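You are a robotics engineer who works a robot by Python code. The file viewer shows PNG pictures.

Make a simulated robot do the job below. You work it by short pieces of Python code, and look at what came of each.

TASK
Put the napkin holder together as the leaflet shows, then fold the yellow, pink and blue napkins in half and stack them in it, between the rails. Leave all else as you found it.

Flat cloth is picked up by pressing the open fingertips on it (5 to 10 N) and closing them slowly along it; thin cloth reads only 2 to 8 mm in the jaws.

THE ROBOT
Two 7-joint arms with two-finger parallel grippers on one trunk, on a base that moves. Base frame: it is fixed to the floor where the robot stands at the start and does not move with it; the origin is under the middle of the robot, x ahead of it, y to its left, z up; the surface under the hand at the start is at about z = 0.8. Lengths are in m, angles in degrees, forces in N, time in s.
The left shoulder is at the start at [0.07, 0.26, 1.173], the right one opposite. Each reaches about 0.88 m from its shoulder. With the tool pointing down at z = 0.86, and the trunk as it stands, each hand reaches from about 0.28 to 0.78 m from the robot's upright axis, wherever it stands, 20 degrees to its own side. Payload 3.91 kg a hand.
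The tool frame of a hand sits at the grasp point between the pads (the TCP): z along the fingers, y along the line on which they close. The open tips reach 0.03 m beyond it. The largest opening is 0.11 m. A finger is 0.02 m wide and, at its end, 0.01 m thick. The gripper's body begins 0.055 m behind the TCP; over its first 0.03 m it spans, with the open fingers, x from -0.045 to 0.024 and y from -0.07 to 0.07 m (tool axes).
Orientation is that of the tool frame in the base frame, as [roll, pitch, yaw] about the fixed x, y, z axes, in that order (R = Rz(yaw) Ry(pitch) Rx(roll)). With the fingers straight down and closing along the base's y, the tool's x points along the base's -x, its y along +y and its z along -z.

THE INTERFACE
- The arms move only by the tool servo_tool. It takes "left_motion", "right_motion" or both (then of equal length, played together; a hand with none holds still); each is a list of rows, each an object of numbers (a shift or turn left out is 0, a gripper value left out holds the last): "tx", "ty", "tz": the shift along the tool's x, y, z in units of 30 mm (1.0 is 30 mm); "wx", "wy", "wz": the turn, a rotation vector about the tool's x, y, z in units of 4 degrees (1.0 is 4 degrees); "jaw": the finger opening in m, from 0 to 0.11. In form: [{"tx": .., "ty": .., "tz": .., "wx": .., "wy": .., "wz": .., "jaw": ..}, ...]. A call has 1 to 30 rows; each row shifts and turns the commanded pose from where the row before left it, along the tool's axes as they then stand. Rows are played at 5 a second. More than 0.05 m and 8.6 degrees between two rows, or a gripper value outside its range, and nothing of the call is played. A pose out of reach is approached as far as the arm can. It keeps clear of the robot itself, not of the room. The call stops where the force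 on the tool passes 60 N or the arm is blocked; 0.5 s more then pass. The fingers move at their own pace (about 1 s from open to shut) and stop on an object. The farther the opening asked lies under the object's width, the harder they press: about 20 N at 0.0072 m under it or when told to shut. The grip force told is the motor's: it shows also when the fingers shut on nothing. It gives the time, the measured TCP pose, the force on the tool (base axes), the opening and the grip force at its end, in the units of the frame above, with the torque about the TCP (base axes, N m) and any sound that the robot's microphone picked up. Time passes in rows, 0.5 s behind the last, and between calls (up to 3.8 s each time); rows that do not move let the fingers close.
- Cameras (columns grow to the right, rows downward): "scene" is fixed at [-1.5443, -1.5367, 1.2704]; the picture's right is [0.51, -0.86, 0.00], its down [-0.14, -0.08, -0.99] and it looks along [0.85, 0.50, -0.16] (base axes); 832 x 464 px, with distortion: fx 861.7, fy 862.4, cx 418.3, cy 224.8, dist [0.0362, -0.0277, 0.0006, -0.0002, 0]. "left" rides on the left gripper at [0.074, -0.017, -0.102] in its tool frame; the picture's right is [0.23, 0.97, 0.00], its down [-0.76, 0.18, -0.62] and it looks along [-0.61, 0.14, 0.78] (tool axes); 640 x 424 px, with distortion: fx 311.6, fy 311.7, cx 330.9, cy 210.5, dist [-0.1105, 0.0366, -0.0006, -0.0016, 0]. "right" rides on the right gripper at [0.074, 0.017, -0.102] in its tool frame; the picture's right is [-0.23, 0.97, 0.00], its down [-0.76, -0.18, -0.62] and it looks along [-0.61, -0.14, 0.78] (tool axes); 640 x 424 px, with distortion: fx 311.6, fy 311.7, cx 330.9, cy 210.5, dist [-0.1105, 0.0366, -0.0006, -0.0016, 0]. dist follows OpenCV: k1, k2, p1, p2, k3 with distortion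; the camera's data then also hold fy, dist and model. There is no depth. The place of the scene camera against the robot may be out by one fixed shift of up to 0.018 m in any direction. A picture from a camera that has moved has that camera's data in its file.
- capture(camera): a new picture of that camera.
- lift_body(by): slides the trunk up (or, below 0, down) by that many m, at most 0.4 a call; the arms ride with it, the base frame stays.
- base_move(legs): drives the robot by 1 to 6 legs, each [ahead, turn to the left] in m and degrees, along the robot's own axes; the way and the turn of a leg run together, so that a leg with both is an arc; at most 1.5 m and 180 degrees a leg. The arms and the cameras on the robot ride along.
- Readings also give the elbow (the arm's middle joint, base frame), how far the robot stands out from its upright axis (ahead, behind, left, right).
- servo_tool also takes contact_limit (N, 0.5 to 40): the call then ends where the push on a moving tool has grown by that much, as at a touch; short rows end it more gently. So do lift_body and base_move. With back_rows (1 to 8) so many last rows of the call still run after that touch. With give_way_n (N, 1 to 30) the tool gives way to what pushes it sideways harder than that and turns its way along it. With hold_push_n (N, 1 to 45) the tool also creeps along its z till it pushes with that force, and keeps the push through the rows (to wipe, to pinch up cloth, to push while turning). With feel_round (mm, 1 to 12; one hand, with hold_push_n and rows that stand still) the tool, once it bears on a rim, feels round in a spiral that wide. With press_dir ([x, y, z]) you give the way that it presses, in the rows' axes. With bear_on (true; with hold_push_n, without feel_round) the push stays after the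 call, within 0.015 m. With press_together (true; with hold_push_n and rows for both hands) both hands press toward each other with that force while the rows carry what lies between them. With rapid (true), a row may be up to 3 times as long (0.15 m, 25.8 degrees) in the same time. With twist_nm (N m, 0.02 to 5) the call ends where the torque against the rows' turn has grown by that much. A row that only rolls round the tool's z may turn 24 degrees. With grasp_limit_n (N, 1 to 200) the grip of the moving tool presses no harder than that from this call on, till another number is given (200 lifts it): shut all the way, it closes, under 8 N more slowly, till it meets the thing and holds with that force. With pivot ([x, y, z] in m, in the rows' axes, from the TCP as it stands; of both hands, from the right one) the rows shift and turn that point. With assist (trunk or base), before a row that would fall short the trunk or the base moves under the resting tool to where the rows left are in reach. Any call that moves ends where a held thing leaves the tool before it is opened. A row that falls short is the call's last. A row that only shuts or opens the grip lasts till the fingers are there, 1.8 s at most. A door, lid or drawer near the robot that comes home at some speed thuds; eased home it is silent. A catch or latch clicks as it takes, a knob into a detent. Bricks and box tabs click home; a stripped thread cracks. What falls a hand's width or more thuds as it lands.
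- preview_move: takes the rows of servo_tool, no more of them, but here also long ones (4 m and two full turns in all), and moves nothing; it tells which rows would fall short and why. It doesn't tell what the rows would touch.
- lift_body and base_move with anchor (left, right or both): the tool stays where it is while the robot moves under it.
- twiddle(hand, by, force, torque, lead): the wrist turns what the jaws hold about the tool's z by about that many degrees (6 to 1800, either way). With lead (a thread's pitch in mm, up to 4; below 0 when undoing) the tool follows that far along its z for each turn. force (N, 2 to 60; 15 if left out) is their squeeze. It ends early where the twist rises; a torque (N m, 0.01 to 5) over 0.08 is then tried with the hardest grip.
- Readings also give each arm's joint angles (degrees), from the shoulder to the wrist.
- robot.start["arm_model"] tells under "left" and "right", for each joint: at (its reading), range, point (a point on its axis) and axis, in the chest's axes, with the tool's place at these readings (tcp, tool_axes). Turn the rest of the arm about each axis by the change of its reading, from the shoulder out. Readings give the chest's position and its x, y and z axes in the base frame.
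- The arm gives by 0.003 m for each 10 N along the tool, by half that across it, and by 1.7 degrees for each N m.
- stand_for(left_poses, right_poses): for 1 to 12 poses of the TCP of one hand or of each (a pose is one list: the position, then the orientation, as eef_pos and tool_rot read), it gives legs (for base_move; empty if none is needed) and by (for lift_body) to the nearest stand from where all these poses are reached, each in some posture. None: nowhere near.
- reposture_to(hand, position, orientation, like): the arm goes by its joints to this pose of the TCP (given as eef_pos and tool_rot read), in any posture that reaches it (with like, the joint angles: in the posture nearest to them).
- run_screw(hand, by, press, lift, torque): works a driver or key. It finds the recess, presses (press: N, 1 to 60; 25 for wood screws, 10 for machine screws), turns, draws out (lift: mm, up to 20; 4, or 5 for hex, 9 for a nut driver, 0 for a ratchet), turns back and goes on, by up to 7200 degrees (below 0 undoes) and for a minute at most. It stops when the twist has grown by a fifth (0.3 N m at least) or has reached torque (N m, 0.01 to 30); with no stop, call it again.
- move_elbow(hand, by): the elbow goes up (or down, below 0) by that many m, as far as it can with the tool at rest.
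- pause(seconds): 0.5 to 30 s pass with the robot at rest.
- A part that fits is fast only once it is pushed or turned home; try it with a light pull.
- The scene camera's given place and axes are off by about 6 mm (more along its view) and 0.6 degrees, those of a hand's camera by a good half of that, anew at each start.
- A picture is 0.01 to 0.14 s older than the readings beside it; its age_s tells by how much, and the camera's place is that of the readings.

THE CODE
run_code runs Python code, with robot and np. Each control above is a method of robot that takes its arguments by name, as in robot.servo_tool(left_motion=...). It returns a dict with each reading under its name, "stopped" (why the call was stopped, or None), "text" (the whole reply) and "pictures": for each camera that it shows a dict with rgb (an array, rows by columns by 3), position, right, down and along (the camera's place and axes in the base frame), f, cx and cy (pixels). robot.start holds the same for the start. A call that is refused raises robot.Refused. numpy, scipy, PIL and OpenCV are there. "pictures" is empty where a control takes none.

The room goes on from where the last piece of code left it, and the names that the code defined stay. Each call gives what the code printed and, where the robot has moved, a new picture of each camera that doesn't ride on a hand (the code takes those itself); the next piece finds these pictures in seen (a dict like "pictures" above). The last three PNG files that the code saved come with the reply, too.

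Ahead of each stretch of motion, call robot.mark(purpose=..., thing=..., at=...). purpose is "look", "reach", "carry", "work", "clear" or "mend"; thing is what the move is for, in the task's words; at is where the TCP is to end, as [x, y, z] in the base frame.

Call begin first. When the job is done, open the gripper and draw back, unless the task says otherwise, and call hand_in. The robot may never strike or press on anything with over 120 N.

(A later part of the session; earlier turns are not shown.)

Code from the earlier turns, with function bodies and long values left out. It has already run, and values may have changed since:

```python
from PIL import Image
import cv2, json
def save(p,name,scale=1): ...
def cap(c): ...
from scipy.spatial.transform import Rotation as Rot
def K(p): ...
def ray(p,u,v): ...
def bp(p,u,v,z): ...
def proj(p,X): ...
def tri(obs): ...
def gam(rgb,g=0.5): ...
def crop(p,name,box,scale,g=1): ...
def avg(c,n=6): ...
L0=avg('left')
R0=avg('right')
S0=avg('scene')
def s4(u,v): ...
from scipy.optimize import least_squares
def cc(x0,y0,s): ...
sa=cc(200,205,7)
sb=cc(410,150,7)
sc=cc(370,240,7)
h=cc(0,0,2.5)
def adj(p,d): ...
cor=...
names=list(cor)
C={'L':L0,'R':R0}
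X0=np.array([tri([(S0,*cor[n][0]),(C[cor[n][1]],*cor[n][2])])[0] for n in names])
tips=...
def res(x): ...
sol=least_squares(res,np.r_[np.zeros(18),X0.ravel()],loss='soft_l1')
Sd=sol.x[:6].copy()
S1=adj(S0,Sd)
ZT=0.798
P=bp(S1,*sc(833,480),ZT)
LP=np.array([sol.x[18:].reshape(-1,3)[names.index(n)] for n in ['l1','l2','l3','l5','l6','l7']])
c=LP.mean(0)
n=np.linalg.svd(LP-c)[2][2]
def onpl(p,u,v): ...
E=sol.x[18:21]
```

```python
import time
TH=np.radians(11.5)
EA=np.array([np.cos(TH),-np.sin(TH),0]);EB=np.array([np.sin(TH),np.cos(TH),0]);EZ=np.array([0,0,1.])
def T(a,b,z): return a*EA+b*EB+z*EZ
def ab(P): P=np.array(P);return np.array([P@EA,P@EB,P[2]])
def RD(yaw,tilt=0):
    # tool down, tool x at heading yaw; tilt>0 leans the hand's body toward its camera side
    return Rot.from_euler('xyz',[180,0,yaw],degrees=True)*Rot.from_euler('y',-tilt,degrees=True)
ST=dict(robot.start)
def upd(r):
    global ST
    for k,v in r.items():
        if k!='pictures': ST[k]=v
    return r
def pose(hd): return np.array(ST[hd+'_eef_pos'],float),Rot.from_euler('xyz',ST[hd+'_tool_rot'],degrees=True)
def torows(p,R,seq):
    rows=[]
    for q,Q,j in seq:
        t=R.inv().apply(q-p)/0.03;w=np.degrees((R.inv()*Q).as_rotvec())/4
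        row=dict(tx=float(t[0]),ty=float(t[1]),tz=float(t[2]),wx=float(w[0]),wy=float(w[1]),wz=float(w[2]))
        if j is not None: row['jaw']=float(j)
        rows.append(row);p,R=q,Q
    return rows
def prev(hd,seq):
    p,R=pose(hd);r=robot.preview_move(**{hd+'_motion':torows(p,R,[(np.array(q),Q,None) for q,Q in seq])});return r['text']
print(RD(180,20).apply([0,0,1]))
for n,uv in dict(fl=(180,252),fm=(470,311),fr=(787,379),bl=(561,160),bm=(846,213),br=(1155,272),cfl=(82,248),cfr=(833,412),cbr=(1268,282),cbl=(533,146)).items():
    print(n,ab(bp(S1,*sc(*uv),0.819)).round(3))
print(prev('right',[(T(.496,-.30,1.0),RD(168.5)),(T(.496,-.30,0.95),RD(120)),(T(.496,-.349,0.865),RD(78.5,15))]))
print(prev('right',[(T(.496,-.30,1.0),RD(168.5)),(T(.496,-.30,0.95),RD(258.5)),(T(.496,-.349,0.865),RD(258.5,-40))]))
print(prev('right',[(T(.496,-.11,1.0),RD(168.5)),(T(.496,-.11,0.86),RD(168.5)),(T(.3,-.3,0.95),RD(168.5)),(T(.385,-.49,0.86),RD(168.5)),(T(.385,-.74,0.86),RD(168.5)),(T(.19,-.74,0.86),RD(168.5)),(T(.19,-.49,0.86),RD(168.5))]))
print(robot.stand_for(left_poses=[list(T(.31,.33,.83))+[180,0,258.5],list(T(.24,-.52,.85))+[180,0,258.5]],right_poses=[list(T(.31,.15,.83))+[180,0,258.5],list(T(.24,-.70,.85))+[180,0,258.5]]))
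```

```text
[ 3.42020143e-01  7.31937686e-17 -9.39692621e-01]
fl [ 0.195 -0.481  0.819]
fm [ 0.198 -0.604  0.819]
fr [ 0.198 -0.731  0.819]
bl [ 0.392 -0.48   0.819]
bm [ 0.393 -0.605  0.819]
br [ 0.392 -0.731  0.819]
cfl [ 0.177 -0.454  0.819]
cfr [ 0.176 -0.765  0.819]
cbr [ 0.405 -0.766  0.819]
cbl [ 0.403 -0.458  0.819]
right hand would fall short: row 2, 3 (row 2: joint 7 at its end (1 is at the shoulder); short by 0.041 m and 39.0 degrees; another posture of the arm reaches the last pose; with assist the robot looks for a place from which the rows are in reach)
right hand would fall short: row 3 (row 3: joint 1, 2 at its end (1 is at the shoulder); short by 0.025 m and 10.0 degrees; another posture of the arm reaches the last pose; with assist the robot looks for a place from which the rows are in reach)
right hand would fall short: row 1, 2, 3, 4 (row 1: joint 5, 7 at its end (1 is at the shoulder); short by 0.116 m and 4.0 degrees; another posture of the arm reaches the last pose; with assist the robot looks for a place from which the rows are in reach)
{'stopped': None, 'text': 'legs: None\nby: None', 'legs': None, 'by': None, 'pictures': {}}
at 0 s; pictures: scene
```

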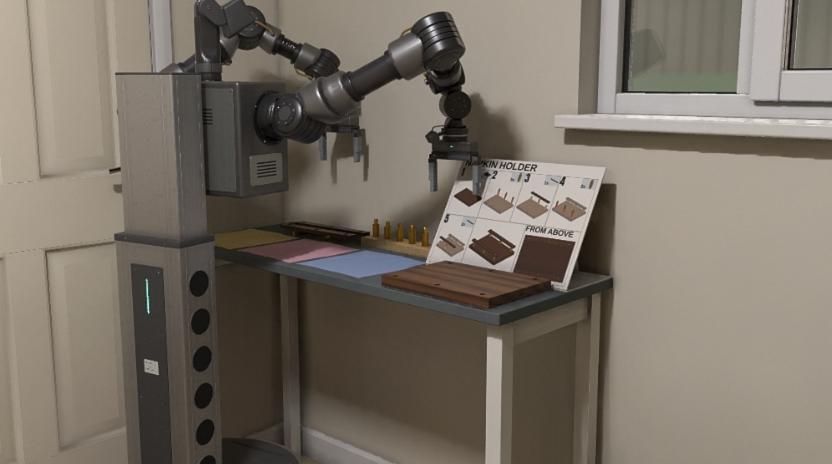

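```python
AM=robot.start['arm_model']
def fk(hd,q,chest=None,heading=0.,pts=False):
    m=AM[hd];R=np.eye(3);t=np.zeros(3);P=[];A=[]
    for i in range(7):
        ax=np.array(m['axis'][i]);ax=ax/np.linalg.norm(ax);pt=np.array(m['point'][i])
        P.append(R@pt+t);A.append(R@ax)
        Ri=Rot.from_rotvec(ax*np.radians(q[i]-m['at'][i])).as_matrix()
        t=t+R@(pt-Ri@pt);R=R@Ri
    p=R@np.array(m['tcp'])+t;Q=R@np.array(m['tool_axes']).T
    H=Rot.from_euler('z',heading,degrees=True).as_matrix();c=np.array([0,0,1.1729]) if chest is None else np.array(chest)
    p=H@p+c;Q=H@Q
    if pts: return p,Q,np.array(P)@H.T+c,np.array(A)@H.T
    return p,Q
def ik(hd,p,R,q0,chest=None,heading=0.,wc=0.002,it=150):
    rg=np.array(AM[hd]['range']);q=np.clip(np.array(q0,float),rg[:,0]+.5,rg[:,1]-.5);Rm=R.as_matrix()
    mid=rg.mean(1);half=(rg[:,1]-rg[:,0])/2
    def f(q):
        pp,Q=fk(hd,q,chest,heading)
        return np.r_[(pp-p)*10,Rot.from_matrix(Q@Rm.T).as_rotvec()*2,wc*((q-mid)/half)**3]
    s=least_squares(f,q,bounds=(rg[:,0],rg[:,1]),max_nfev=it,x_scale=50)
    return s.x,np.linalg.norm(s.fun[:3])/10,np.degrees(np.linalg.norm(s.fun[3:6])/2)
np.set_printoptions(suppress=True,linewidth=170)
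qR=np.array(AM['right']['at']);qL=np.array(AM['left']['at'])
def show(hd,name,P,R,q0,**k):
    q,e,er=ik(hd,P,R,q0,**k);pts=fk(hd,q,k.get('chest'),k.get('heading',0),True)[2]
    print(name,q.round(0),'err',round(e,3),round(er,1),'elbow',ab(pts[3]).round(2));return q
for yaw in (168.5,213,258.5):
  print('yaw',yaw)
  for n,P in dict(A=T(.496,-.11,.86),Aup=T(.496,-.11,.95),C=T(.496,-.205,.86),E=T(.496,-.30,.86),bl=T(.39,-.48,.86),br=T(.39,-.73,.86),fl=T(.195,-.48,.86),fr=T(.195,-.73,.86),rail2=T(.47,.105,.84),rail1=T(.53,.107,.84)).items():
    show('right',n,P,RD(yaw),qR)
show('right','p1',T(.496,-.349,.865),RD(78.5,15),qR)
show('right','p1',T(.496,-.349,.865),RD(78.5,15),np.r_[qR[:6],-128])
show('right','p1',T(.496,-.349,.865),RD(258.5,-40),qR)
```

```text
yaw 168.5
A [-66. 147.  41. 118. -40.   4. 172.] err 0.034 12.5 elbow [ 0.46 -0.36  1.29]
Aup [-66. 147.  61. 114. -65.  17. 172.] err 0.024 10.2 elbow [ 0.46 -0.36  1.29]
C [-66. 143.  38. 119. -48.   2. 172.] err 0.006 3.4 elbow [ 0.45 -0.39  1.28]
E [-60. 133.  28. 120. -47.   1. 163.] err 0.0 0.0 elbow [ 0.41 -0.45  1.29]
bl [-12. 109. -23. 124. -51.  -2. 132.] err 0.0 0.0 elbow [ 0.24 -0.58  1.28]
br [ -5. 106. -44.  75. -45.  27.  92.] err 0.0 0.0 elbow [ 0.22 -0.6   1.25]
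fl [ -9. 123. -79. 144.  -0. -22. 107.] err 0.0 0.0 elbow [ 0.22 -0.56  1.35]
fr [ 17. 119. -97.  96. -12.  22.  93.] err 0.0 0.0 elbow [ 0.14 -0.59  1.32]
rail2 [-66. 147.  45. 124. -23.  -3. 172.] err 0.163 33.4 elbow [ 0.46 -0.36  1.29]
rail1 [-66. 147.  47. 119. -25.  -0. 172.] err 0.169 32.1 elbow [ 0.46 -0.36  1.29]
yaw 213
A [-66. 147.  44. 121. -43.   0. 138.] err 0.034 9.0 elbow [ 0.46 -0.36  1.29]
Aup [-66. 147.  64. 121. -65.  10. 143.] err 0.01 3.6 elbow [ 0.46 -0.36  1.3 ]
C [-66. 145.  38. 120. -48.   0. 133.] err 0.0 0.0 elbow [ 0.46 -0.38  1.28]
E [-59. 134.  26. 120. -46.   1. 119.] err 0.0 0.0 elbow [ 0.42 -0.45  1.29]
bl [-13. 110. -23. 124. -49.  -2.  88.] err 0.0 0.0 elbow [ 0.25 -0.58  1.28]
br [ -7. 106. -44.  75. -43.  28.  49.] err 0.0 0.0 elbow [ 0.23 -0.6   1.26]
fl [ -9. 123. -79. 144.  -1. -22.  63.] err 0.0 0.0 elbow [ 0.22 -0.56  1.35]
fr [  8. 118. -96.  96.  -3.  22.  53.] err 0.0 0.0 elbow [ 0.17 -0.59  1.32]
rail2 [-66. 147.  49. 125. -28.  -2. 143.] err 0.165 29.3 elbow [ 0.46 -0.36  1.29]
rail1 [-66. 147.  49. 119. -27.   0. 139.] err 0.17 29.7 elbow [ 0.46 -0.36  1.29]
yaw 258.5
A [-66. 147.  44. 121. -43.   0.  92.] err 0.034 9.0 elbow [ 0.46 -0.36  1.29]
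Aup [-66. 147.  64. 121. -65.  10.  97.] err 0.01 3.6 elbow [ 0.46 -0.36  1.3 ]
C [-66. 145.  38. 120. -48.   0.  88.] err 0.0 0.0 elbow [ 0.46 -0.38  1.28]
E [-59. 134.  26. 120. -45.   1.  73.] err 0.0 0.0 elbow [ 0.42 -0.45  1.29]
bl [-13. 110. -23. 124. -49.  -2.  43.] err 0.0 0.0 elbow [ 0.25 -0.58  1.28]
br [ -7. 106. -44.  75. -42.  28.   3.] err 0.0 0.0 elbow [ 0.23 -0.6   1.26]
fl [ -9. 123. -79. 144.  -0. -22.  17.] err 0.0 0.0 elbow [ 0.22 -0.56  1.35]
fr [ 18. 119. -98.  96. -13.  22.   3.] err 0.0 0.0 elbow [ 0.14 -0.59  1.32]
rail2 [-66. 147.  49. 125. -28.  -2.  97.] err 0.165 29.3 elbow [ 0.46 -0.36  1.29]
rail1 [-66. 147.  49. 119. -27.   0.  93.] err 0.17 29.7 elbow [ 0.46 -0.36  1.29]
p1 [   4.   16.   14.  125.   -0. -115.   86.] err 0.041 17.6 elbow [ 0.2  -0.34  0.82]
p1 [ -60.  138.   25.  119.  -57.   -3. -103.] err 0.0 0.0 elbow [ 0.43 -0.42  1.3 ]
p1 [-66. 147.  31. 119. -74.  -4.  88.] err 0.02 7.4 elbow [ 0.46 -0.37  1.28]
at 0 s; pictures: none, as the robot has not moved
```

```python
def rodr(ax,a):
    x,y,z=ax;c=np.cos(a);s=np.sin(a);C=1-c
    return np.array([[c+x*x*C,x*y*C-z*s,x*z*C+y*s],[y*x*C+z*s,c+y*y*C,y*z*C-x*s],[z*x*C-y*s,z*y*C+x*s,c+z*z*C]])
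MM={hd:dict(ax=np.array(m['axis'])/np.linalg.norm(m['axis'],axis=1)[:,None],pt=np.array(m['point']),at=np.array(m['at']),rg=np.array(m['range']),tcp=np.array(m['tcp']),Q=np.array(m['tool_axes']).T) for hd,m in AM.items()}
def fkc(hd,q):
    m=MM[hd];R=np.eye(3);t=np.zeros(3);P=np.zeros((7,3));A=np.zeros((7,3));d=np.radians(q-m['at'])
    for i in range(7):
        P[i]=R@m['pt'][i]+t;A[i]=R@m['ax'][i];R=R@rodr(m['ax'][i],d[i]);t=P[i]-R@m['pt'][i]
    return R@m['tcp']+t,R@m['Q'],P,A
def ikf(hd,p,R,q0,dz=0,heading=0,xy=(0,0),it=80,nul=True):
    m=MM[hd];H=rodr([0,0,1],np.radians(heading));c=np.array([xy[0],xy[1],1.1729+dz])
    p=H.T@(p-c);Rm=H.T@R.as_matrix();rg=m['rg'];mid=rg.mean(1);half=(rg[:,1]-rg[:,0])/2
    q=np.clip(np.array(q0,float),rg[:,0],rg[:,1])
    for k in range(it):
        pp,Q,P,A=fkc(hd,q);w=cv2.Rodrigues(Rm@Q.T)[0].ravel();e=np.r_[(p-pp)*3,w]
        J=np.r_[3*np.cross(A,pp-P).T,A.T]
        g=np.zeros(7)
        if nul and k<it-10:
            lo=np.maximum(0,25-(q-rg[:,0]));hi=np.maximum(0,25-(rg[:,1]-q));g=np.radians(lo-hi)*0.3
        free=np.ones(7)
        for _ in range(3):
            Jf=J*free;Ji=Jf.T@np.linalg.inv(Jf@Jf.T+1e-3*np.eye(6));dq=Ji@e+(np.eye(7)-Ji@Jf)@(g*free)
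            bad=((q<=rg[:,0]+1e-6)&(dq<0))|((q>=rg[:,1]-1e-6)&(dq>0))
            if not (bad&(free>0)).any():break
            free[bad]=0
        dq=np.degrees(dq);s=np.abs(dq).max()
        if s>15:dq*=15/s
        q=np.clip(q+dq,rg[:,0],rg[:,1])
        if s<0.02:break
    pp,Q,P,A=fkc(hd,q);err=np.linalg.norm(p-pp)+0.1*np.linalg.norm(cv2.Rodrigues(Rm@Q.T)[0])
    return q,err,min((q-rg[:,0]).min(),(rg[:,1]-q).min()),P@H.T+c
rng=np.random.default_rng(0)
def allsol(hd,p,R,n=25,**k):
    rg=MM[hd]['rg'];out=[]
    for i in range(n):
        q,e,mg,P=ikf(hd,p,R,rng.uniform(rg[:,0],rg[:,1]),**k)
        if e<0.001 and P[3][2]>0.98 and not any(np.abs(q-o[0]).max()<45 for o in out): out.append((q,mg,P[3]))
    return out
t=time.time()
for dz in (0,0.15):
  print('dz',dz)
  for n,P in dict(A=T(.496,-.11,.86),E=T(.496,-.30,.86),bl=T(.39,-.48,.86),br=T(.39,-.73,.86),fl=T(.195,-.48,.86),fr=T(.195,-.73,.86),rail2=T(.47,.105,.84),rail1=T(.53,.107,.84)).items():
    for q,mg,el in allsol('right',P,RD(213),dz=dz): print(n,q.round(0),round(mg),ab(el).round(2))
print(time.time()-t)
```

```text
dz 0
A [ 104.   26. -123.  115.  -60.    1.  142.] 24 [ 0.49 -0.31  1.24]
E [-59. 134.  26. 120. -45.   1. 119.] 7 [ 0.42 -0.45  1.29]
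E [ 107.   56. -126.  119.  -66.   -2.  116.] 18 [ 0.4  -0.49  1.22]
E [108. -12. 128. 119.  52.  -0. 135.] 11 [ 0.47 -0.12  1.27]
bl [104.  17. 114. 123.  59.  -3. 101.] 21 [ 0.49 -0.3   1.25]
bl [ 50.  94. -64. 123. -77.  -5.  85.] 7 [ 0.2  -0.61  1.18]
bl [-26. 122. -27. 124. -28.  -1.  90.] 20 [ 0.29 -0.54  1.33]
bl [-62.  85.  53. 122. -84.  -6.  85.] 0 [ 0.2  -0.61  1.15]
br [-42. 121. -54.  79.  11.  33.  81.] 24 [ 0.31 -0.55  1.29]
br [-64.  84.  59.  62. -84.   0.  23.] 0 [ 0.19 -0.61  1.15]
br [127.  56. 122.  77.  28.  31.  92.] 25 [ 0.34 -0.53  1.27]
br [ -1. 104. -45.  74. -49.  25.  44.] 35 [ 0.22 -0.6   1.24]
fl [150.  55. 105. 144.  19. -21.  59.] 0 [ 0.29 -0.54  1.34]
fl [  0. 122. -81. 144.  -8. -22.  65.] 0 [ 0.19 -0.57  1.35]
fr [117.  63.  96.  91.  59.  12.  81.] 25 [ 0.32 -0.56  1.24]
fr [  67.  122. -101.   91.  -59.   12.   28.] 25 [ 0.03 -0.6   1.24]
rail2 [  97.   -5. -117.   90.  -63.    8.  152.] 18 [ 0.47 -0.11  1.21]
rail1 [  98.   -6. -121.   76.  -61.   14.  141.] 17 [ 0.47 -0.1   1.21]
dz 0.15
A [  80.   26. -117.   99.  -60.  -14.  128.] 24 [ 0.49 -0.31  1.25]
E [ 85. -11. 128. 103.  52. -13. 148.] 12 [ 0.47 -0.12  1.27]
E [  73.   55. -108.  102.  -60.  -16.  102.] 24 [ 0.4  -0.48  1.24]
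bl [  68.   83. -113.  107.  -48.  -15.   76.] 34 [ 0.26 -0.59  1.28]
bl [ 27.  83. -66. 107. -54. -16.  74.] 30 [ 0.24 -0.6   1.26]
bl [ 79.  16. 125. 106.  61. -19. 116.] 22 [ 0.49 -0.3   1.24]
br [  15.   37.   58.   56.   44.  -97. -141.] 18 [ 0.26 -0.47  1.05]
br [ 11.  42.  78.  49. -60. -94. -54.] 21 [ 0.23 -0.5   1.07]
br [  6.  78. -34.  48. -61.   9.  21.] 23 [ 0.23 -0.59  1.23]
br [  64.   83. -120.   58.  -38.   24.   44.] 27 [ 0.25 -0.59  1.28]
br [ 65.  53. 128.  45.  67.   2. 134.] 17 [ 0.36 -0.52  1.22]
fl [-62.  49.  35. 125. -72. -34.  54.] 4 [-0.01 -0.57  1.19]
fl [ 70.  41. 141. 125.  67. -33.  71.] 6 [ 0.42 -0.45  1.21]
fl [-15.  96. -70. 126.  -6. -30.  62.] 18 [ 0.21 -0.61  1.33]
fl [147.  83. 125. 126.  -3. -30.  63.] 18 [ 0.22 -0.61  1.33]
fr [  33.   98. -120.   81.   -4.   16.   52.] 27 [ 0.17 -0.62  1.34]
fr [ 115.  122. -133.   72.  -65.   -6.   10.] 14 [ 0.03 -0.6   1.23]
fr [ 59.  62. 137.  71.  67.  -7. 100.] 10 [ 0.31 -0.55  1.22]
fr [-56.  53.  53.  69. -75. -15.   3.] 9 [ 0.03 -0.58  1.19]
fr [  -5.   26.   84.   79.   28. -107. -144.] 8 [ 0.13 -0.44  1.  ]
fr [-41.  98. -64.  80.  16.  15.  65.] 25 [ 0.22 -0.61  1.33]
fr [145.  83. 111.  81.  14.  15.  64.] 25 [ 0.22 -0.61  1.33]
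rail2 [  76.   -7. -117.   70.  -61.   -5.  136.] 16 [ 0.46 -0.1   1.22]
rail2 [  22.  -18.  -14.   74.  -47. -104.   33.] 5 [ 0.25 -0.09  1.  ]
rail2 [  21.  -12.  -34.   79.    9. -103.   -6.] 11 [ 0.25 -0.11  0.99]
rail1 [  75.   -9. -117.   53.  -62.    2.  123.] 14 [ 0.45 -0.08  1.22]
rail1 [ 32. -18. -34.  58.  50. -96. -45.] 5 [ 0.3  -0.07  1.04]
rail1 [ 29. -15. -21.  65. -16. -98.   8.] 8 [ 0.3  -0.09  1.02]
7.921681880950928
at 0 s; pictures: none, as the robot has not moved
```

```python
def onA(p,u,v,a): d=ray(p,u,v);return ab(p['position']+d*(a-p['position']@EA)/(d@EA)).round(3)
def onB(p,u,v,b): d=ray(p,u,v);return ab(p['position']+d*(b-p['position']@EB)/(d@EB)).round(3)
print('corner',onA(S1,284,215,0.61),onA(S1,284,215,0.62))
print('L0 table left edge',ab(bp(L0,*h(1258,520),ZT)),ab(bp(L0,*h(1450,340),ZT)),ab(bp(L0,*h(1598,180),ZT)))
print('L0 wall corner',[onA(L0,*h(*uv),0.61) for uv in [(1275,515),(1440,745)]])
print('door frame',[onB(S1,*uv,0.39) for uv in [(150,30),(172,30),(116,170),(120,187)]])
print('leaflet edge',[ab(onpl(R0,*h(*uv))).round(3) for uv in [(938,5),(975,350),(1003,650)]])
print('sill',[onA(S1,*uv,0.55) for uv in [(555,115),(555,128)]])
qt,e,mg,P=ikf('right',T(.47,-.11,1.0),RD(200),[80,26,-117,99,-60,-14,128],dz=0.15);print(qt.round(),e,mg)
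for s in np.linspace(0,1,9):
    p,Q,P,A=fkc('right',qR+(qt-qR)*s);c0=np.array([0,0,1.3229]);print(ab(p+c0).round(3),Q[:,2].round(2),ab(P[3]+c0).round(2),ab(P[5]+c0).round(2))
def sim(hd,q,path,n=15,**k):
    out=[]
    for (p0,R0_),(p1,R1_) in zip(path[:-1],path[1:]):
        for s in np.linspace(0,1,n)[1:]:
            q,e,mg,P=ikf(hd,p0+(p1-p0)*s,R0_*Rot.from_rotvec((R0_.inv()*R1_).as_rotvec()*s),q,nul=False,**k)
        print(' ',ab(p1).round(2),q.round(0),round(e,3),round(mg),'elbow',ab(P[3]).round(2))
    return q
pl,Rl=pose('left');pl=pl+[0,0,.15]
for tg in [T(.5,.15,1.33),T(.45,.2,1.25),T(.36,.1,1.25),T(.5,.22,1.25)]:
    sim('left',qL,[(pl,Rl),(tg,RD(230))],dz=.15)
Image.fromarray(gam(S0['rgb'][:, :420],0.7)).resize((1260,1392),Image.BICUBIC).save('s.png')
```

```text
corner [0.61  0.425 0.813] [0.62  0.437 0.811]
L0 table left edge [0.60224584 0.38060165 0.798     ] [0.46600155 0.39099169 0.798     ] [0.37958809 0.38648204 0.798     ]
L0 wall corner [array([0.61 , 0.427, 0.758]), array([0.61 , 0.432, 0.943])]
door frame [array([0.123, 0.39 , 1.393]), array([0.192, 0.39 , 1.396]), array([-0.001,  0.39 ,  1.012]), array([0.008, 0.39 , 0.964])]
Traceback (most recent call last):
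  File "code9", line 7, in <module>
    print('leaflet edge',[ab(onpl(R0,*h(*uv))).round(3) for uv in [(938,5),(975,350),(1003,650)]])
                             ~~~~^^^^^^^^^^^^
  File "code5", line 12, in onpl
    def onpl(p,u,v): d=ray(p,u,v);return p['position']+d*((c-p['position'])@n)/(d@n)
                                                          ~~~~~~~~~~~~~~~~~^~
numpy._core._exceptions._UFuncNoLoopError: ufunc 'matmul' did not contain a loop with signature matching types (dtype('float64'), dtype('<U5')) -> None
at 0 s; pictures: none, as the robot has not moved
```

```python
LC=LP.mean(0);LN=np.linalg.svd(LP-LC)[2][2]
def onpl(p,u,v): d=ray(p,u,v);return p['position']+d*((LC-p['position'])@LN)/(d@LN)
print('leaflet edge',[ab(onpl(R0,*h(*uv))).round(3) for uv in [(938,5),(975,350),(1003,650)]])
print('sill',[onA(S1,*uv,0.55) for uv in [(555,115),(555,128)]])
qt,e,mg,P=ikf('right',T(.47,-.11,1.0),RD(200),[80,26,-117,99,-60,-14,128],dz=0.15);print(qt.round(),e,mg)
for s in np.linspace(0,1,9):
    p,Q,P,A=fkc('right',qR+(qt-qR)*s);c0=np.array([0,0,1.3229]);print(ab(p+c0).round(3),Q[:,2].round(2),ab(P[3]+c0).round(2),ab(P[5]+c0).round(2))
def sim(hd,q,path,n=15,**k):
    for (p0,R0_),(p1,R1_) in zip(path[:-1],path[1:]):
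        for s in np.linspace(0,1,n)[1:]:
            q,e,mg,P=ikf(hd,p0+(p1-p0)*s,R0_*Rot.from_rotvec((R0_.inv()*R1_).as_rotvec()*s),q,nul=False,**k)
        print(' ',ab(p1).round(2),q.round(0),round(e,3),round(mg),'elbow',ab(P[3]).round(2))
    return q
pl,Rl=pose('left');pl=pl+[0,0,.15]
for tg in [T(.5,.15,1.33),T(.45,.2,1.25),T(.36,.1,1.25),T(.5,.22,1.25)]:
    sim('left',qL,[(pl,Rl),(tg,RD(230))],dz=.15)
Image.fromarray(gam(S0['rgb'][:, :420],0.7)).resize((1260,1392),Image.BICUBIC).save('s.png')
```

```text
leaflet edge [array([ 0.408, -0.393,  0.814]), array([ 0.475, -0.394,  0.934]), array([ 0.513, -0.395,  1.   ])]
sill [array([ 0.55 , -0.669,  1.181]), array([ 0.55 , -0.67 ,  1.151])]
[ 102.   26. -122.  120.  -61.   -3.  159.] 3.8624051023367404e-05 12.716064782522324
[ 0.464 -0.43   1.162] [ 0. -0. -1.] [ 0.26 -0.55  1.5 ] [ 0.46 -0.43  1.35]
[ 0.438 -0.448  1.112] [ 0.04  0.14 -0.99] [ 0.22 -0.59  1.43] [ 0.43 -0.48  1.3 ]
[ 0.424 -0.416  1.053] [ 0.07  0.31 -0.95] [ 0.22 -0.61  1.36] [ 0.42 -0.48  1.23]
[ 0.424 -0.346  1.006] [ 0.05  0.45 -0.89] [ 0.24 -0.6   1.29] [ 0.43 -0.43  1.17]
[ 0.427 -0.259  0.98 ] [-0.01  0.54 -0.84] [ 0.29 -0.57  1.24] [ 0.45 -0.36  1.14]
[ 0.427 -0.177  0.973] [-0.09  0.54 -0.83] [ 0.36 -0.52  1.22] [ 0.46 -0.27  1.13]
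[ 0.425 -0.12   0.976] [-0.15  0.45 -0.88] [ 0.42 -0.45  1.24] [ 0.47 -0.2   1.14]
[ 0.435 -0.097  0.982] [-0.13  0.26 -0.96] [ 0.47 -0.38  1.3 ] [ 0.47 -0.14  1.16]
[ 0.47 -0.11  1.  ] [-0.  0. -1.] [ 0.49 -0.31  1.38] [ 0.47 -0.11  1.19]
  [0.5  0.15 1.33] [ 144.   -3. -132.   85.  -50.   57. -131.] 0.0 15 elbow [0.26 0.28 1.62]
  [0.45 0.2  1.25] [ 142.    8. -131.  107.  -44.   40. -123.] 0.0 16 elbow [0.26 0.35 1.61]
  [0.36 0.1  1.25] [ 144.    3. -115.  120.  -43.   36. -100.] 0.0 24 elbow [0.25 0.3  1.62]
  [0.5  0.22 1.25] [ 138.    5. -136.   96.  -45.   44. -132.] 0.0 11 elbow [0.28 0.34 1.59]
at 0 s; pictures: s.png
```

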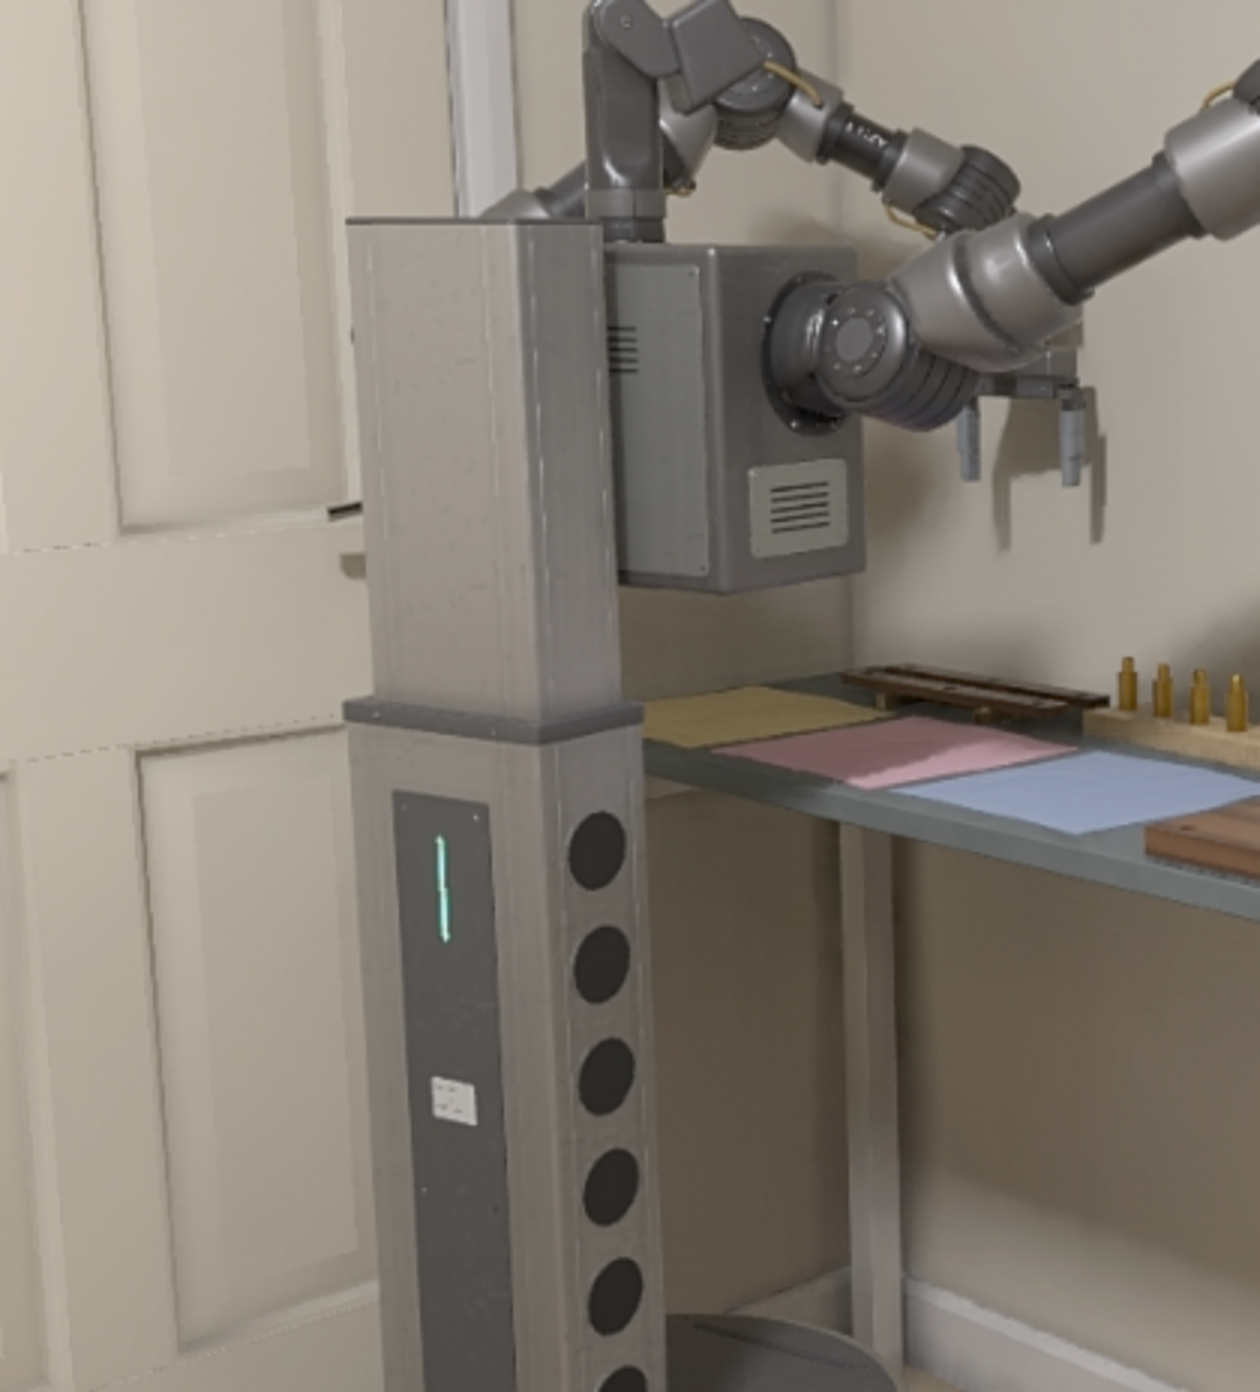

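```python
from scipy.spatial.transform import Slerp
from scipy.ndimage import gaussian_filter1d
def path(p0,R0_,wps,v=0.04,w=7.0,blend=0.025,n=None,vend=None):
    """wps: list of (pos,Rot). Returns a list of (pos,Rot), corners rounded, eased at both ends."""
    Ps=[np.array(p0,float)]+[np.array(x[0],float) for x in wps];Rs=[R0_]+[x[1] for x in wps]
    L=[max(np.linalg.norm(Ps[i+1]-Ps[i]),np.degrees((Rs[i].inv()*Rs[i+1]).magnitude())*v/w,1e-6) for i in range(len(wps))]
    S=np.r_[0,np.cumsum(L)];N=600;s=np.linspace(0,S[-1],N)
    P=np.stack([np.interp(s,S,[p[k] for p in Ps]) for k in range(3)],1)
    Q=Slerp(S,Rot.concatenate(Rs))(np.clip(s,0,S[-1])).as_quat()
    for i in range(1,N):
        if Q[i]@Q[i-1]<0:Q[i]*=-1
    if len(wps)>1 and blend>0:
        sg=min(blend*0.6/S[-1]*N,N/8);m=int(4*sg)+1
        def sm(X):
            Y=np.r_[2*X[0]-X[m:0:-1],X,2*X[-1]-X[-2:-m-2:-1]];return gaussian_filter1d(Y,sg,axis=0)[m:-m]
        P=sm(P);Q=sm(Q)
    if n is None: n=max(int(np.ceil(S[-1]/v))+2,2)
    k=np.arange(n)+.5;sp=np.minimum(1,np.minimum(k,n-k)/2.0)
    u=np.cumsum(sp)/sp.sum()*(N-1)
    out=[]
    for x in u:
        i=min(int(x),N-2);f=x-i;out.append((P[i]*(1-f)+P[i+1]*f,Rot.from_quat(Q[i]*(1-f)+Q[i+1]*f)))
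    out[-1]=(Ps[-1],Rs[-1]);return out
def brief(r,hds=('left','right')):
    if r.get('stopped'):print('STOPPED',r['stopped'])
    for hd in hds:
        p,R=pose(hd)
        print(hd,'abz',ab(p).round(4),'rot',ST[hd+'_tool_rot'],'F',ST[hd+'_wrist_force'],'M',ST[hd+'_moment'],'jaw',ST[hd+'_grip_width'],ST[hd+'_finger_force'],'q',ST[hd+'_joint angles'],'elb',ab(ST[hd+'_elbow']).round(2))
    for l in r['text'].split('\n'):
        if not any(l.startswith(x) for x in('left_','right_','clock','trunk travel','robot x','stands out','chest axes')): print('  ',l)
def mkrows(hd,wps,jaw=None,**k):
    p,R=pose(hd);seq=path(p,R,wps,**k)
    return torows(p,R,[(q,Q,jaw) for q,Q in seq])
def go(hd,wps,jaw=None,pk={},quiet=False,**kw):
    rows=mkrows(hd,wps,jaw,**pk)
    for i in range(0,len(rows),30):
        r=upd(robot.servo_tool(**{hd+'_motion':rows[i:i+30]},**kw))
        if r['stopped']:break
    if not quiet or r['stopped']:brief(r,(hd,))
    return r
p,R=pose('right')
robot.mark(purpose='reach',thing='first post',at=list(p+[0,0,.15]))
r=upd(robot.lift_body(by=0.15));brief(r)
tg=T(.48,.15,1.31)
robot.mark(purpose='clear',thing='rails',at=list(tg))
r=go('left',[(tg,RD(230))]);print(r['text'])
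```

```text
left abz [0.5248 0.0579 1.2058] rot [180.0, 0.0, 180.0] F [0.1, -0.1, 0.0] M [0.01, 0.0, -0.01] jaw 0.1102 0.2 q [133.8, -16.0, -136.6, 82.3, -32.5, 48.4, -163.8] elb [0.31 0.2  1.56]
right abz [ 0.4651 -0.4304  1.1606] rot [180.0, 0.0, 180.0] F [0.0, 0.1, -0.1] M [-0.03, 0.0, 0.0] jaw 0.1102 0.1 q [-15.7, 119.3, 8.6, 120.1, -67.6, 19.7, 130.3] elb [ 0.27 -0.55  1.5 ]
   chest position: [0.0008, -0.0008, 1.323]
left abz [0.4795 0.1512 1.3111] rot [-179.8, -0.1, -130.1] F [0.0, -0.2, 0.0] M [0.02, 0.01, -0.01] jaw 0.1102 0.1 q [144.0, 0.4, -128.8, 92.8, -48.5, 52.1, -126.9] elb [0.25 0.3  1.62]
   left joints allow a turn about the tool's z of: [60.0, -310.0]
   chest position: [0.0, 0.0001, 1.323]
clock: 4.7
left_eef_pos: [0.5, 0.0526, 1.3111]
left_tool_rot: [-179.8, -0.1, -130.1]
left_wrist_force: [0.0, -0.2, 0.0]
left_moment: [0.02, 0.01, -0.01]
left_grip_width: 0.1102
left_finger_force: 0.1
left_joint angles: [144.0, 0.4, -128.8, 92.8, -48.5, 52.1, -126.9]
left_elbow: [0.308, 0.239, 1.618]
right_eef_pos: [0.3694, -0.5139, 1.1614]
right_tool_rot: [180.0, 0.0, 180.0]
right_wrist_force: [0.1, 0.0, 0.0]
right_moment: [0.0, 0.02, -0.01]
right_grip_width: 0.1102
right_finger_force: 0.1
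right_joint angles: [-15.7, 119.4, 8.6, 120.0, -67.6, 19.7, 130.3]
right_elbow: [0.151, -0.588, 1.497]
left joints allow a turn about the tool's z of: [60.0, -310.0]
trunk travel left (down, up): [-0.833, 0.107]
robot x, y, heading: [0.0019, 0.0038, 0.0]
stands out: [0.56, 0.28, 0.33, 0.67]
chest position: [0.0, 0.0001, 1.323]
chest axes: [[1.0, 0.0, 0.0001], [0.0, 1.0, -0.0001], [-0.0001, 0.0001, 1.0]]
at 5 s; pictures: scene
```

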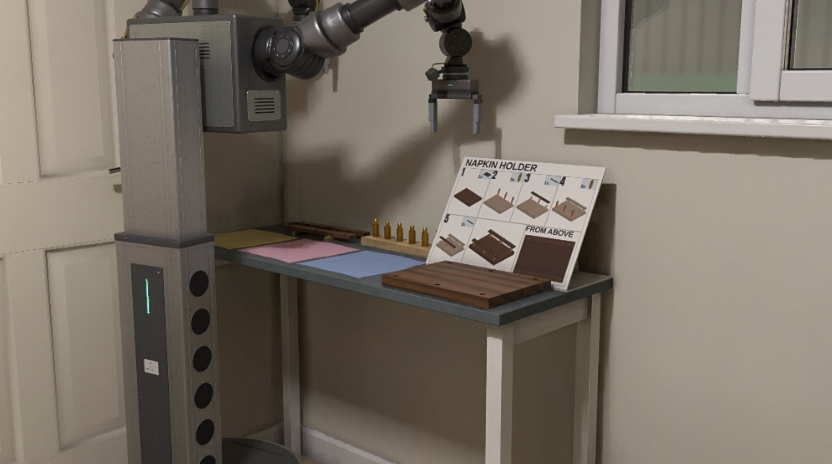

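```python
R1=avg('right');L1=avg('left');S2=avg('scene')
crop(R1,'r.png',(0,0,640,424),2.5,0.6);crop(L1,'l.png',(0,0,640,424),2.5,0.45);crop(S2,'s.png',(410,150,630,310),7)
```

```text
at 5 s; pictures: r.png, l.png, s.png
```

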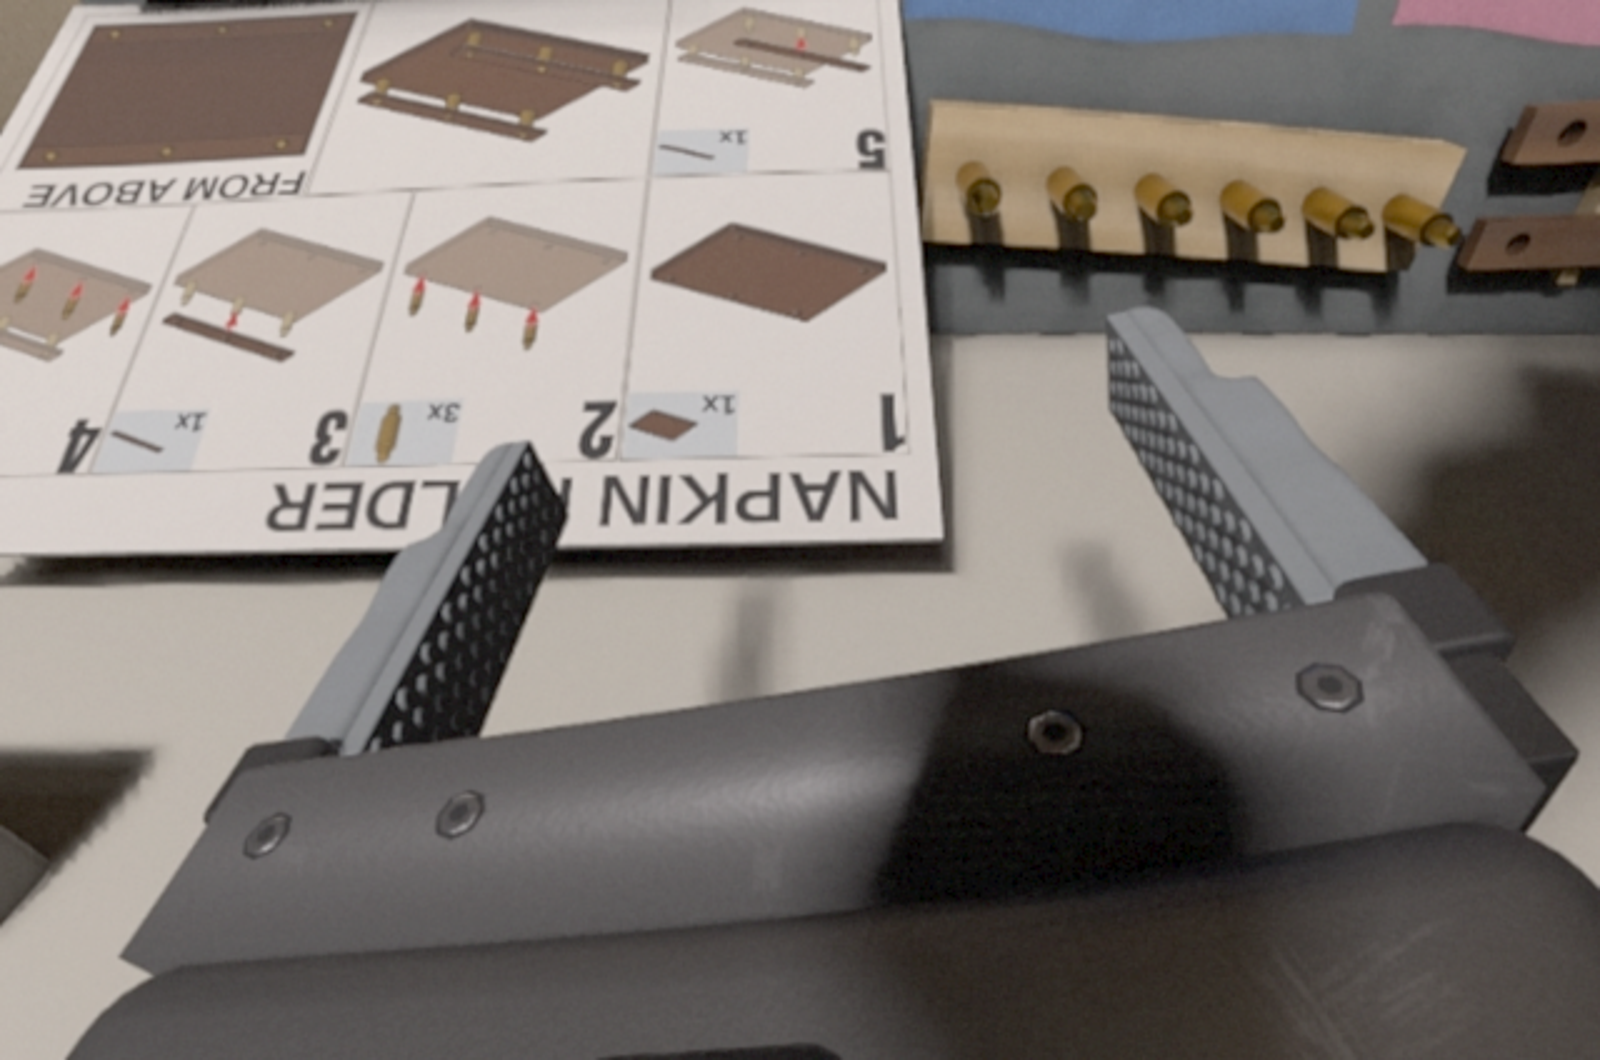

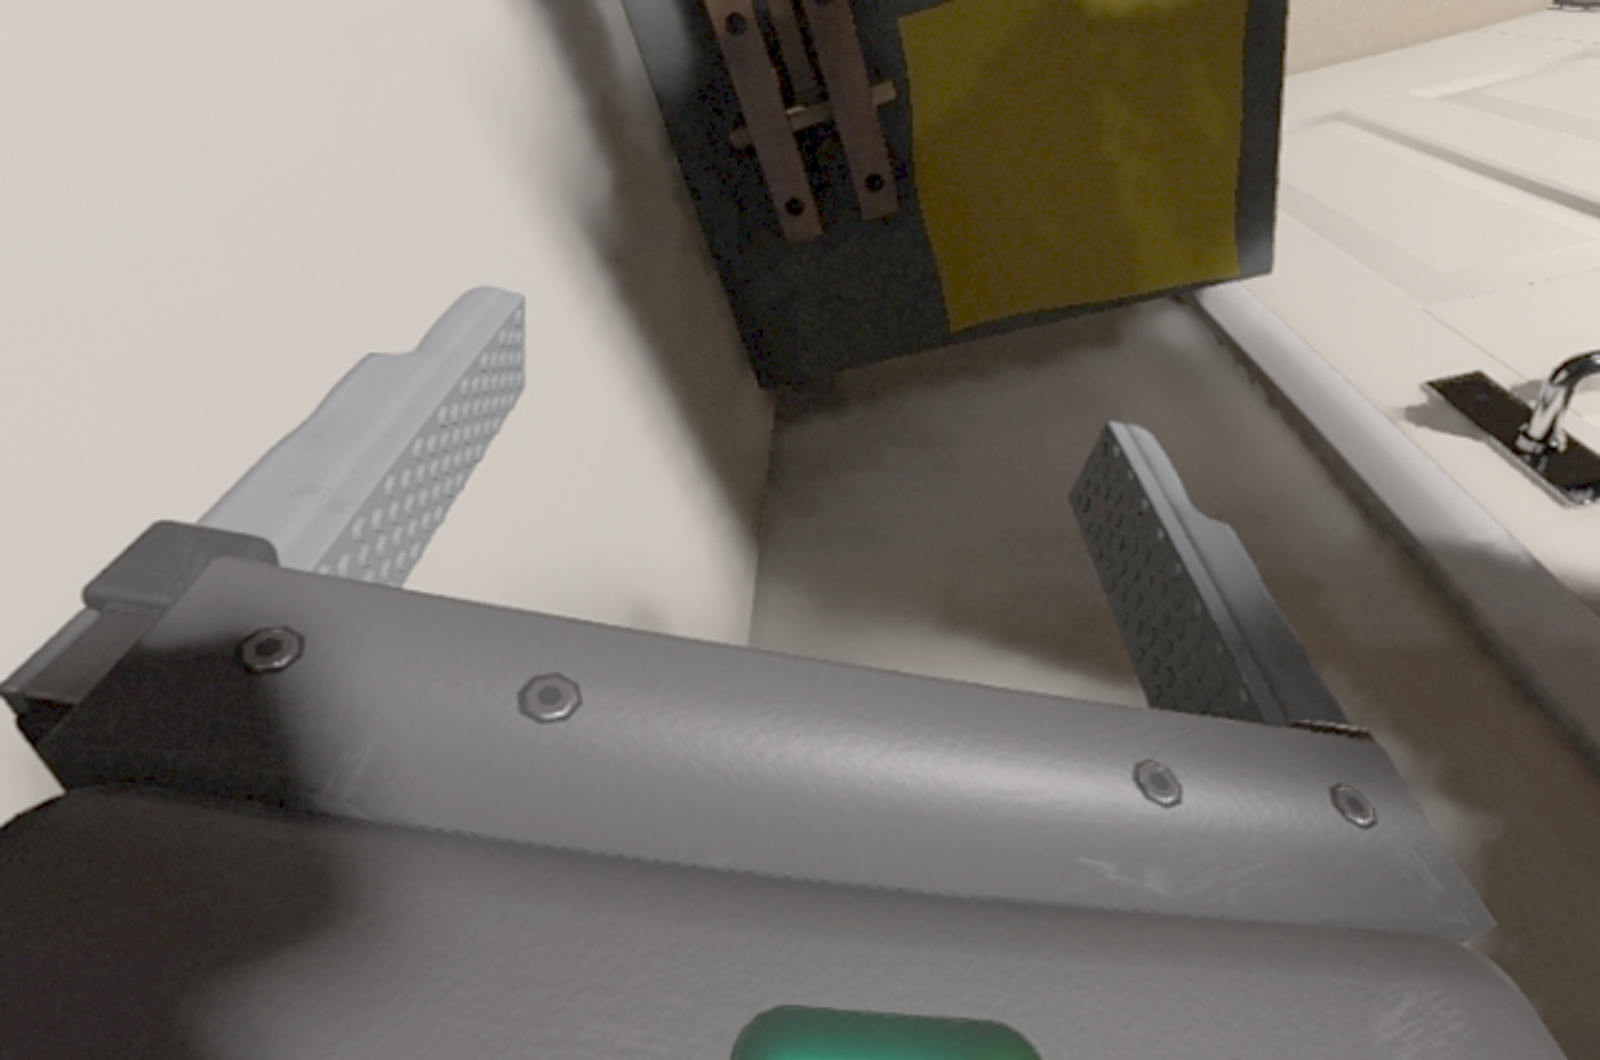

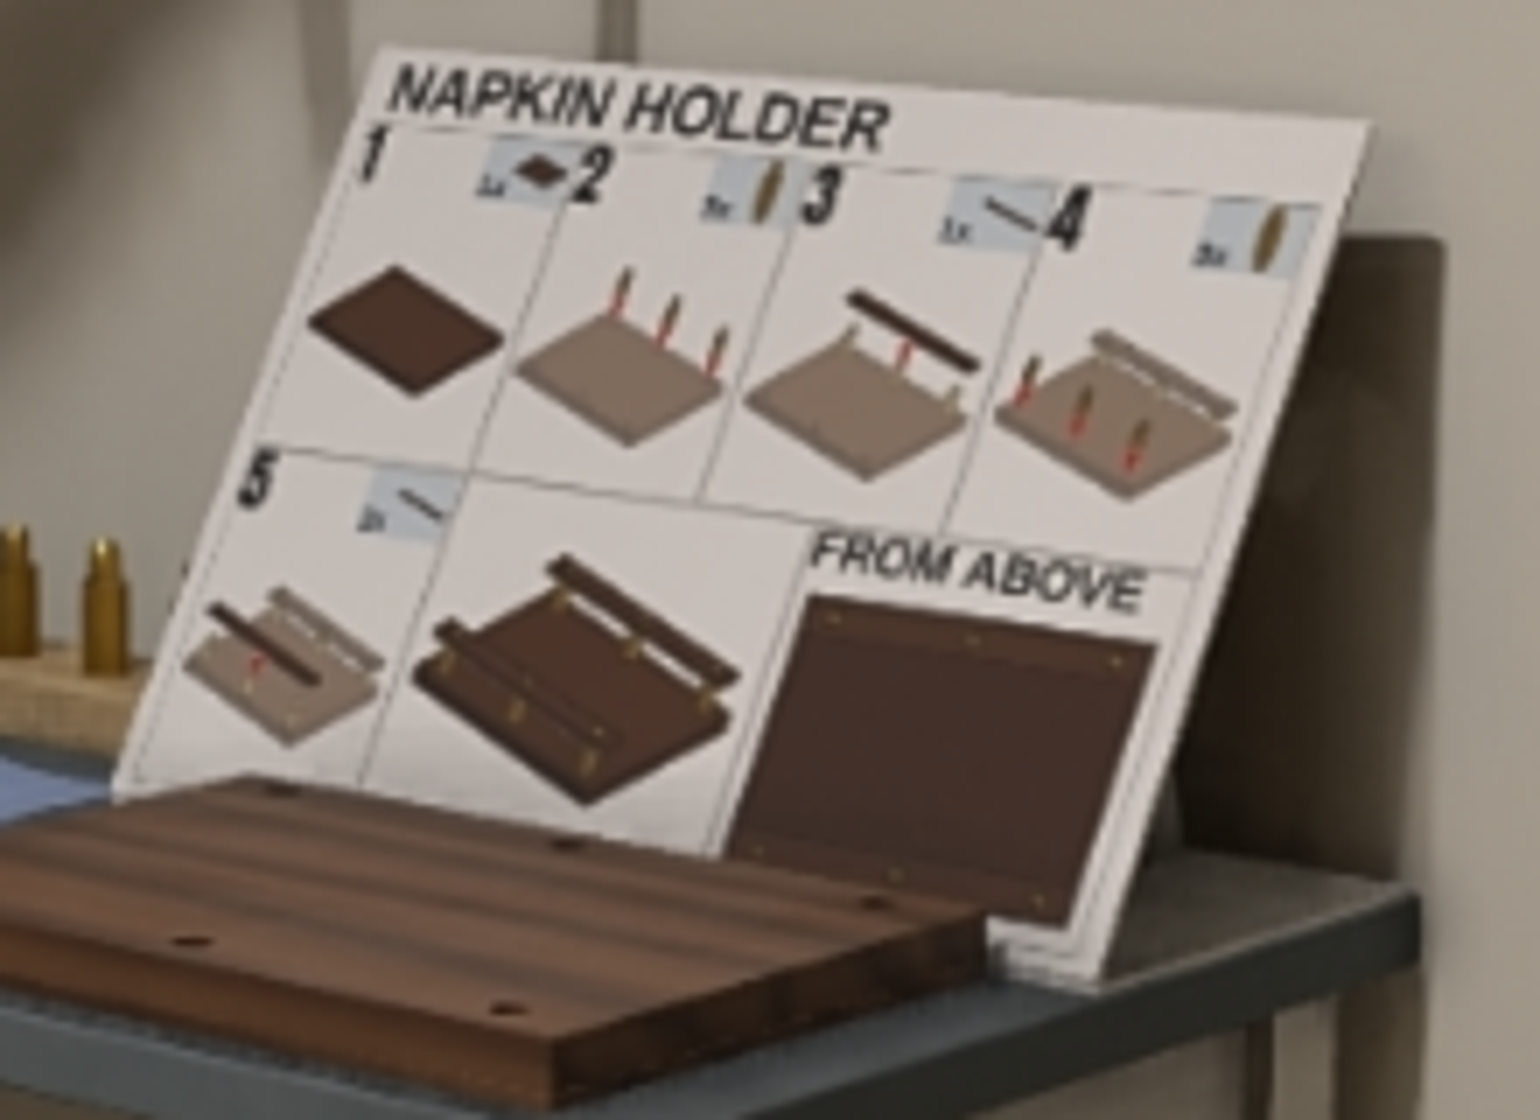

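```python
tg=T(.47,-.115,1.01)
qt,e,mg,P=ikf('right',tg,RD(213),[100,26,-120,119,-60,-4,140],dz=0.15);print(qt.round(),e,mg)
robot.mark(purpose='reach',thing='first post',at=list(tg))
r=upd(robot.reposture_to(hand='right',position=[float(x) for x in tg],orientation=[180,0,213-360],like=[float(x) for x in qt]));brief(r,('right',))
R2=avg('right');crop(R2,'r.png',(0,0,640,424),2.5,0.6)
```

```text
[ 104.   27. -123.  121.  -61.   -2.  147.] 6.420166364637347e-06 23.162641879469547
right abz [ 0.4703 -0.1148  1.01  ] rot [179.9, 0.1, -147.0] F [-0.2, 0.1, 0.0] M [-0.02, -0.03, 0.0] jaw 0.1102 0.1 q [102.7, 28.0, -120.4, 120.9, -63.3, -2.4, 146.2] elb [ 0.49 -0.32  1.38]
   chest position: [0.0002, 0.0002, 1.3216]
at 9 s; pictures: scene, r.png
```

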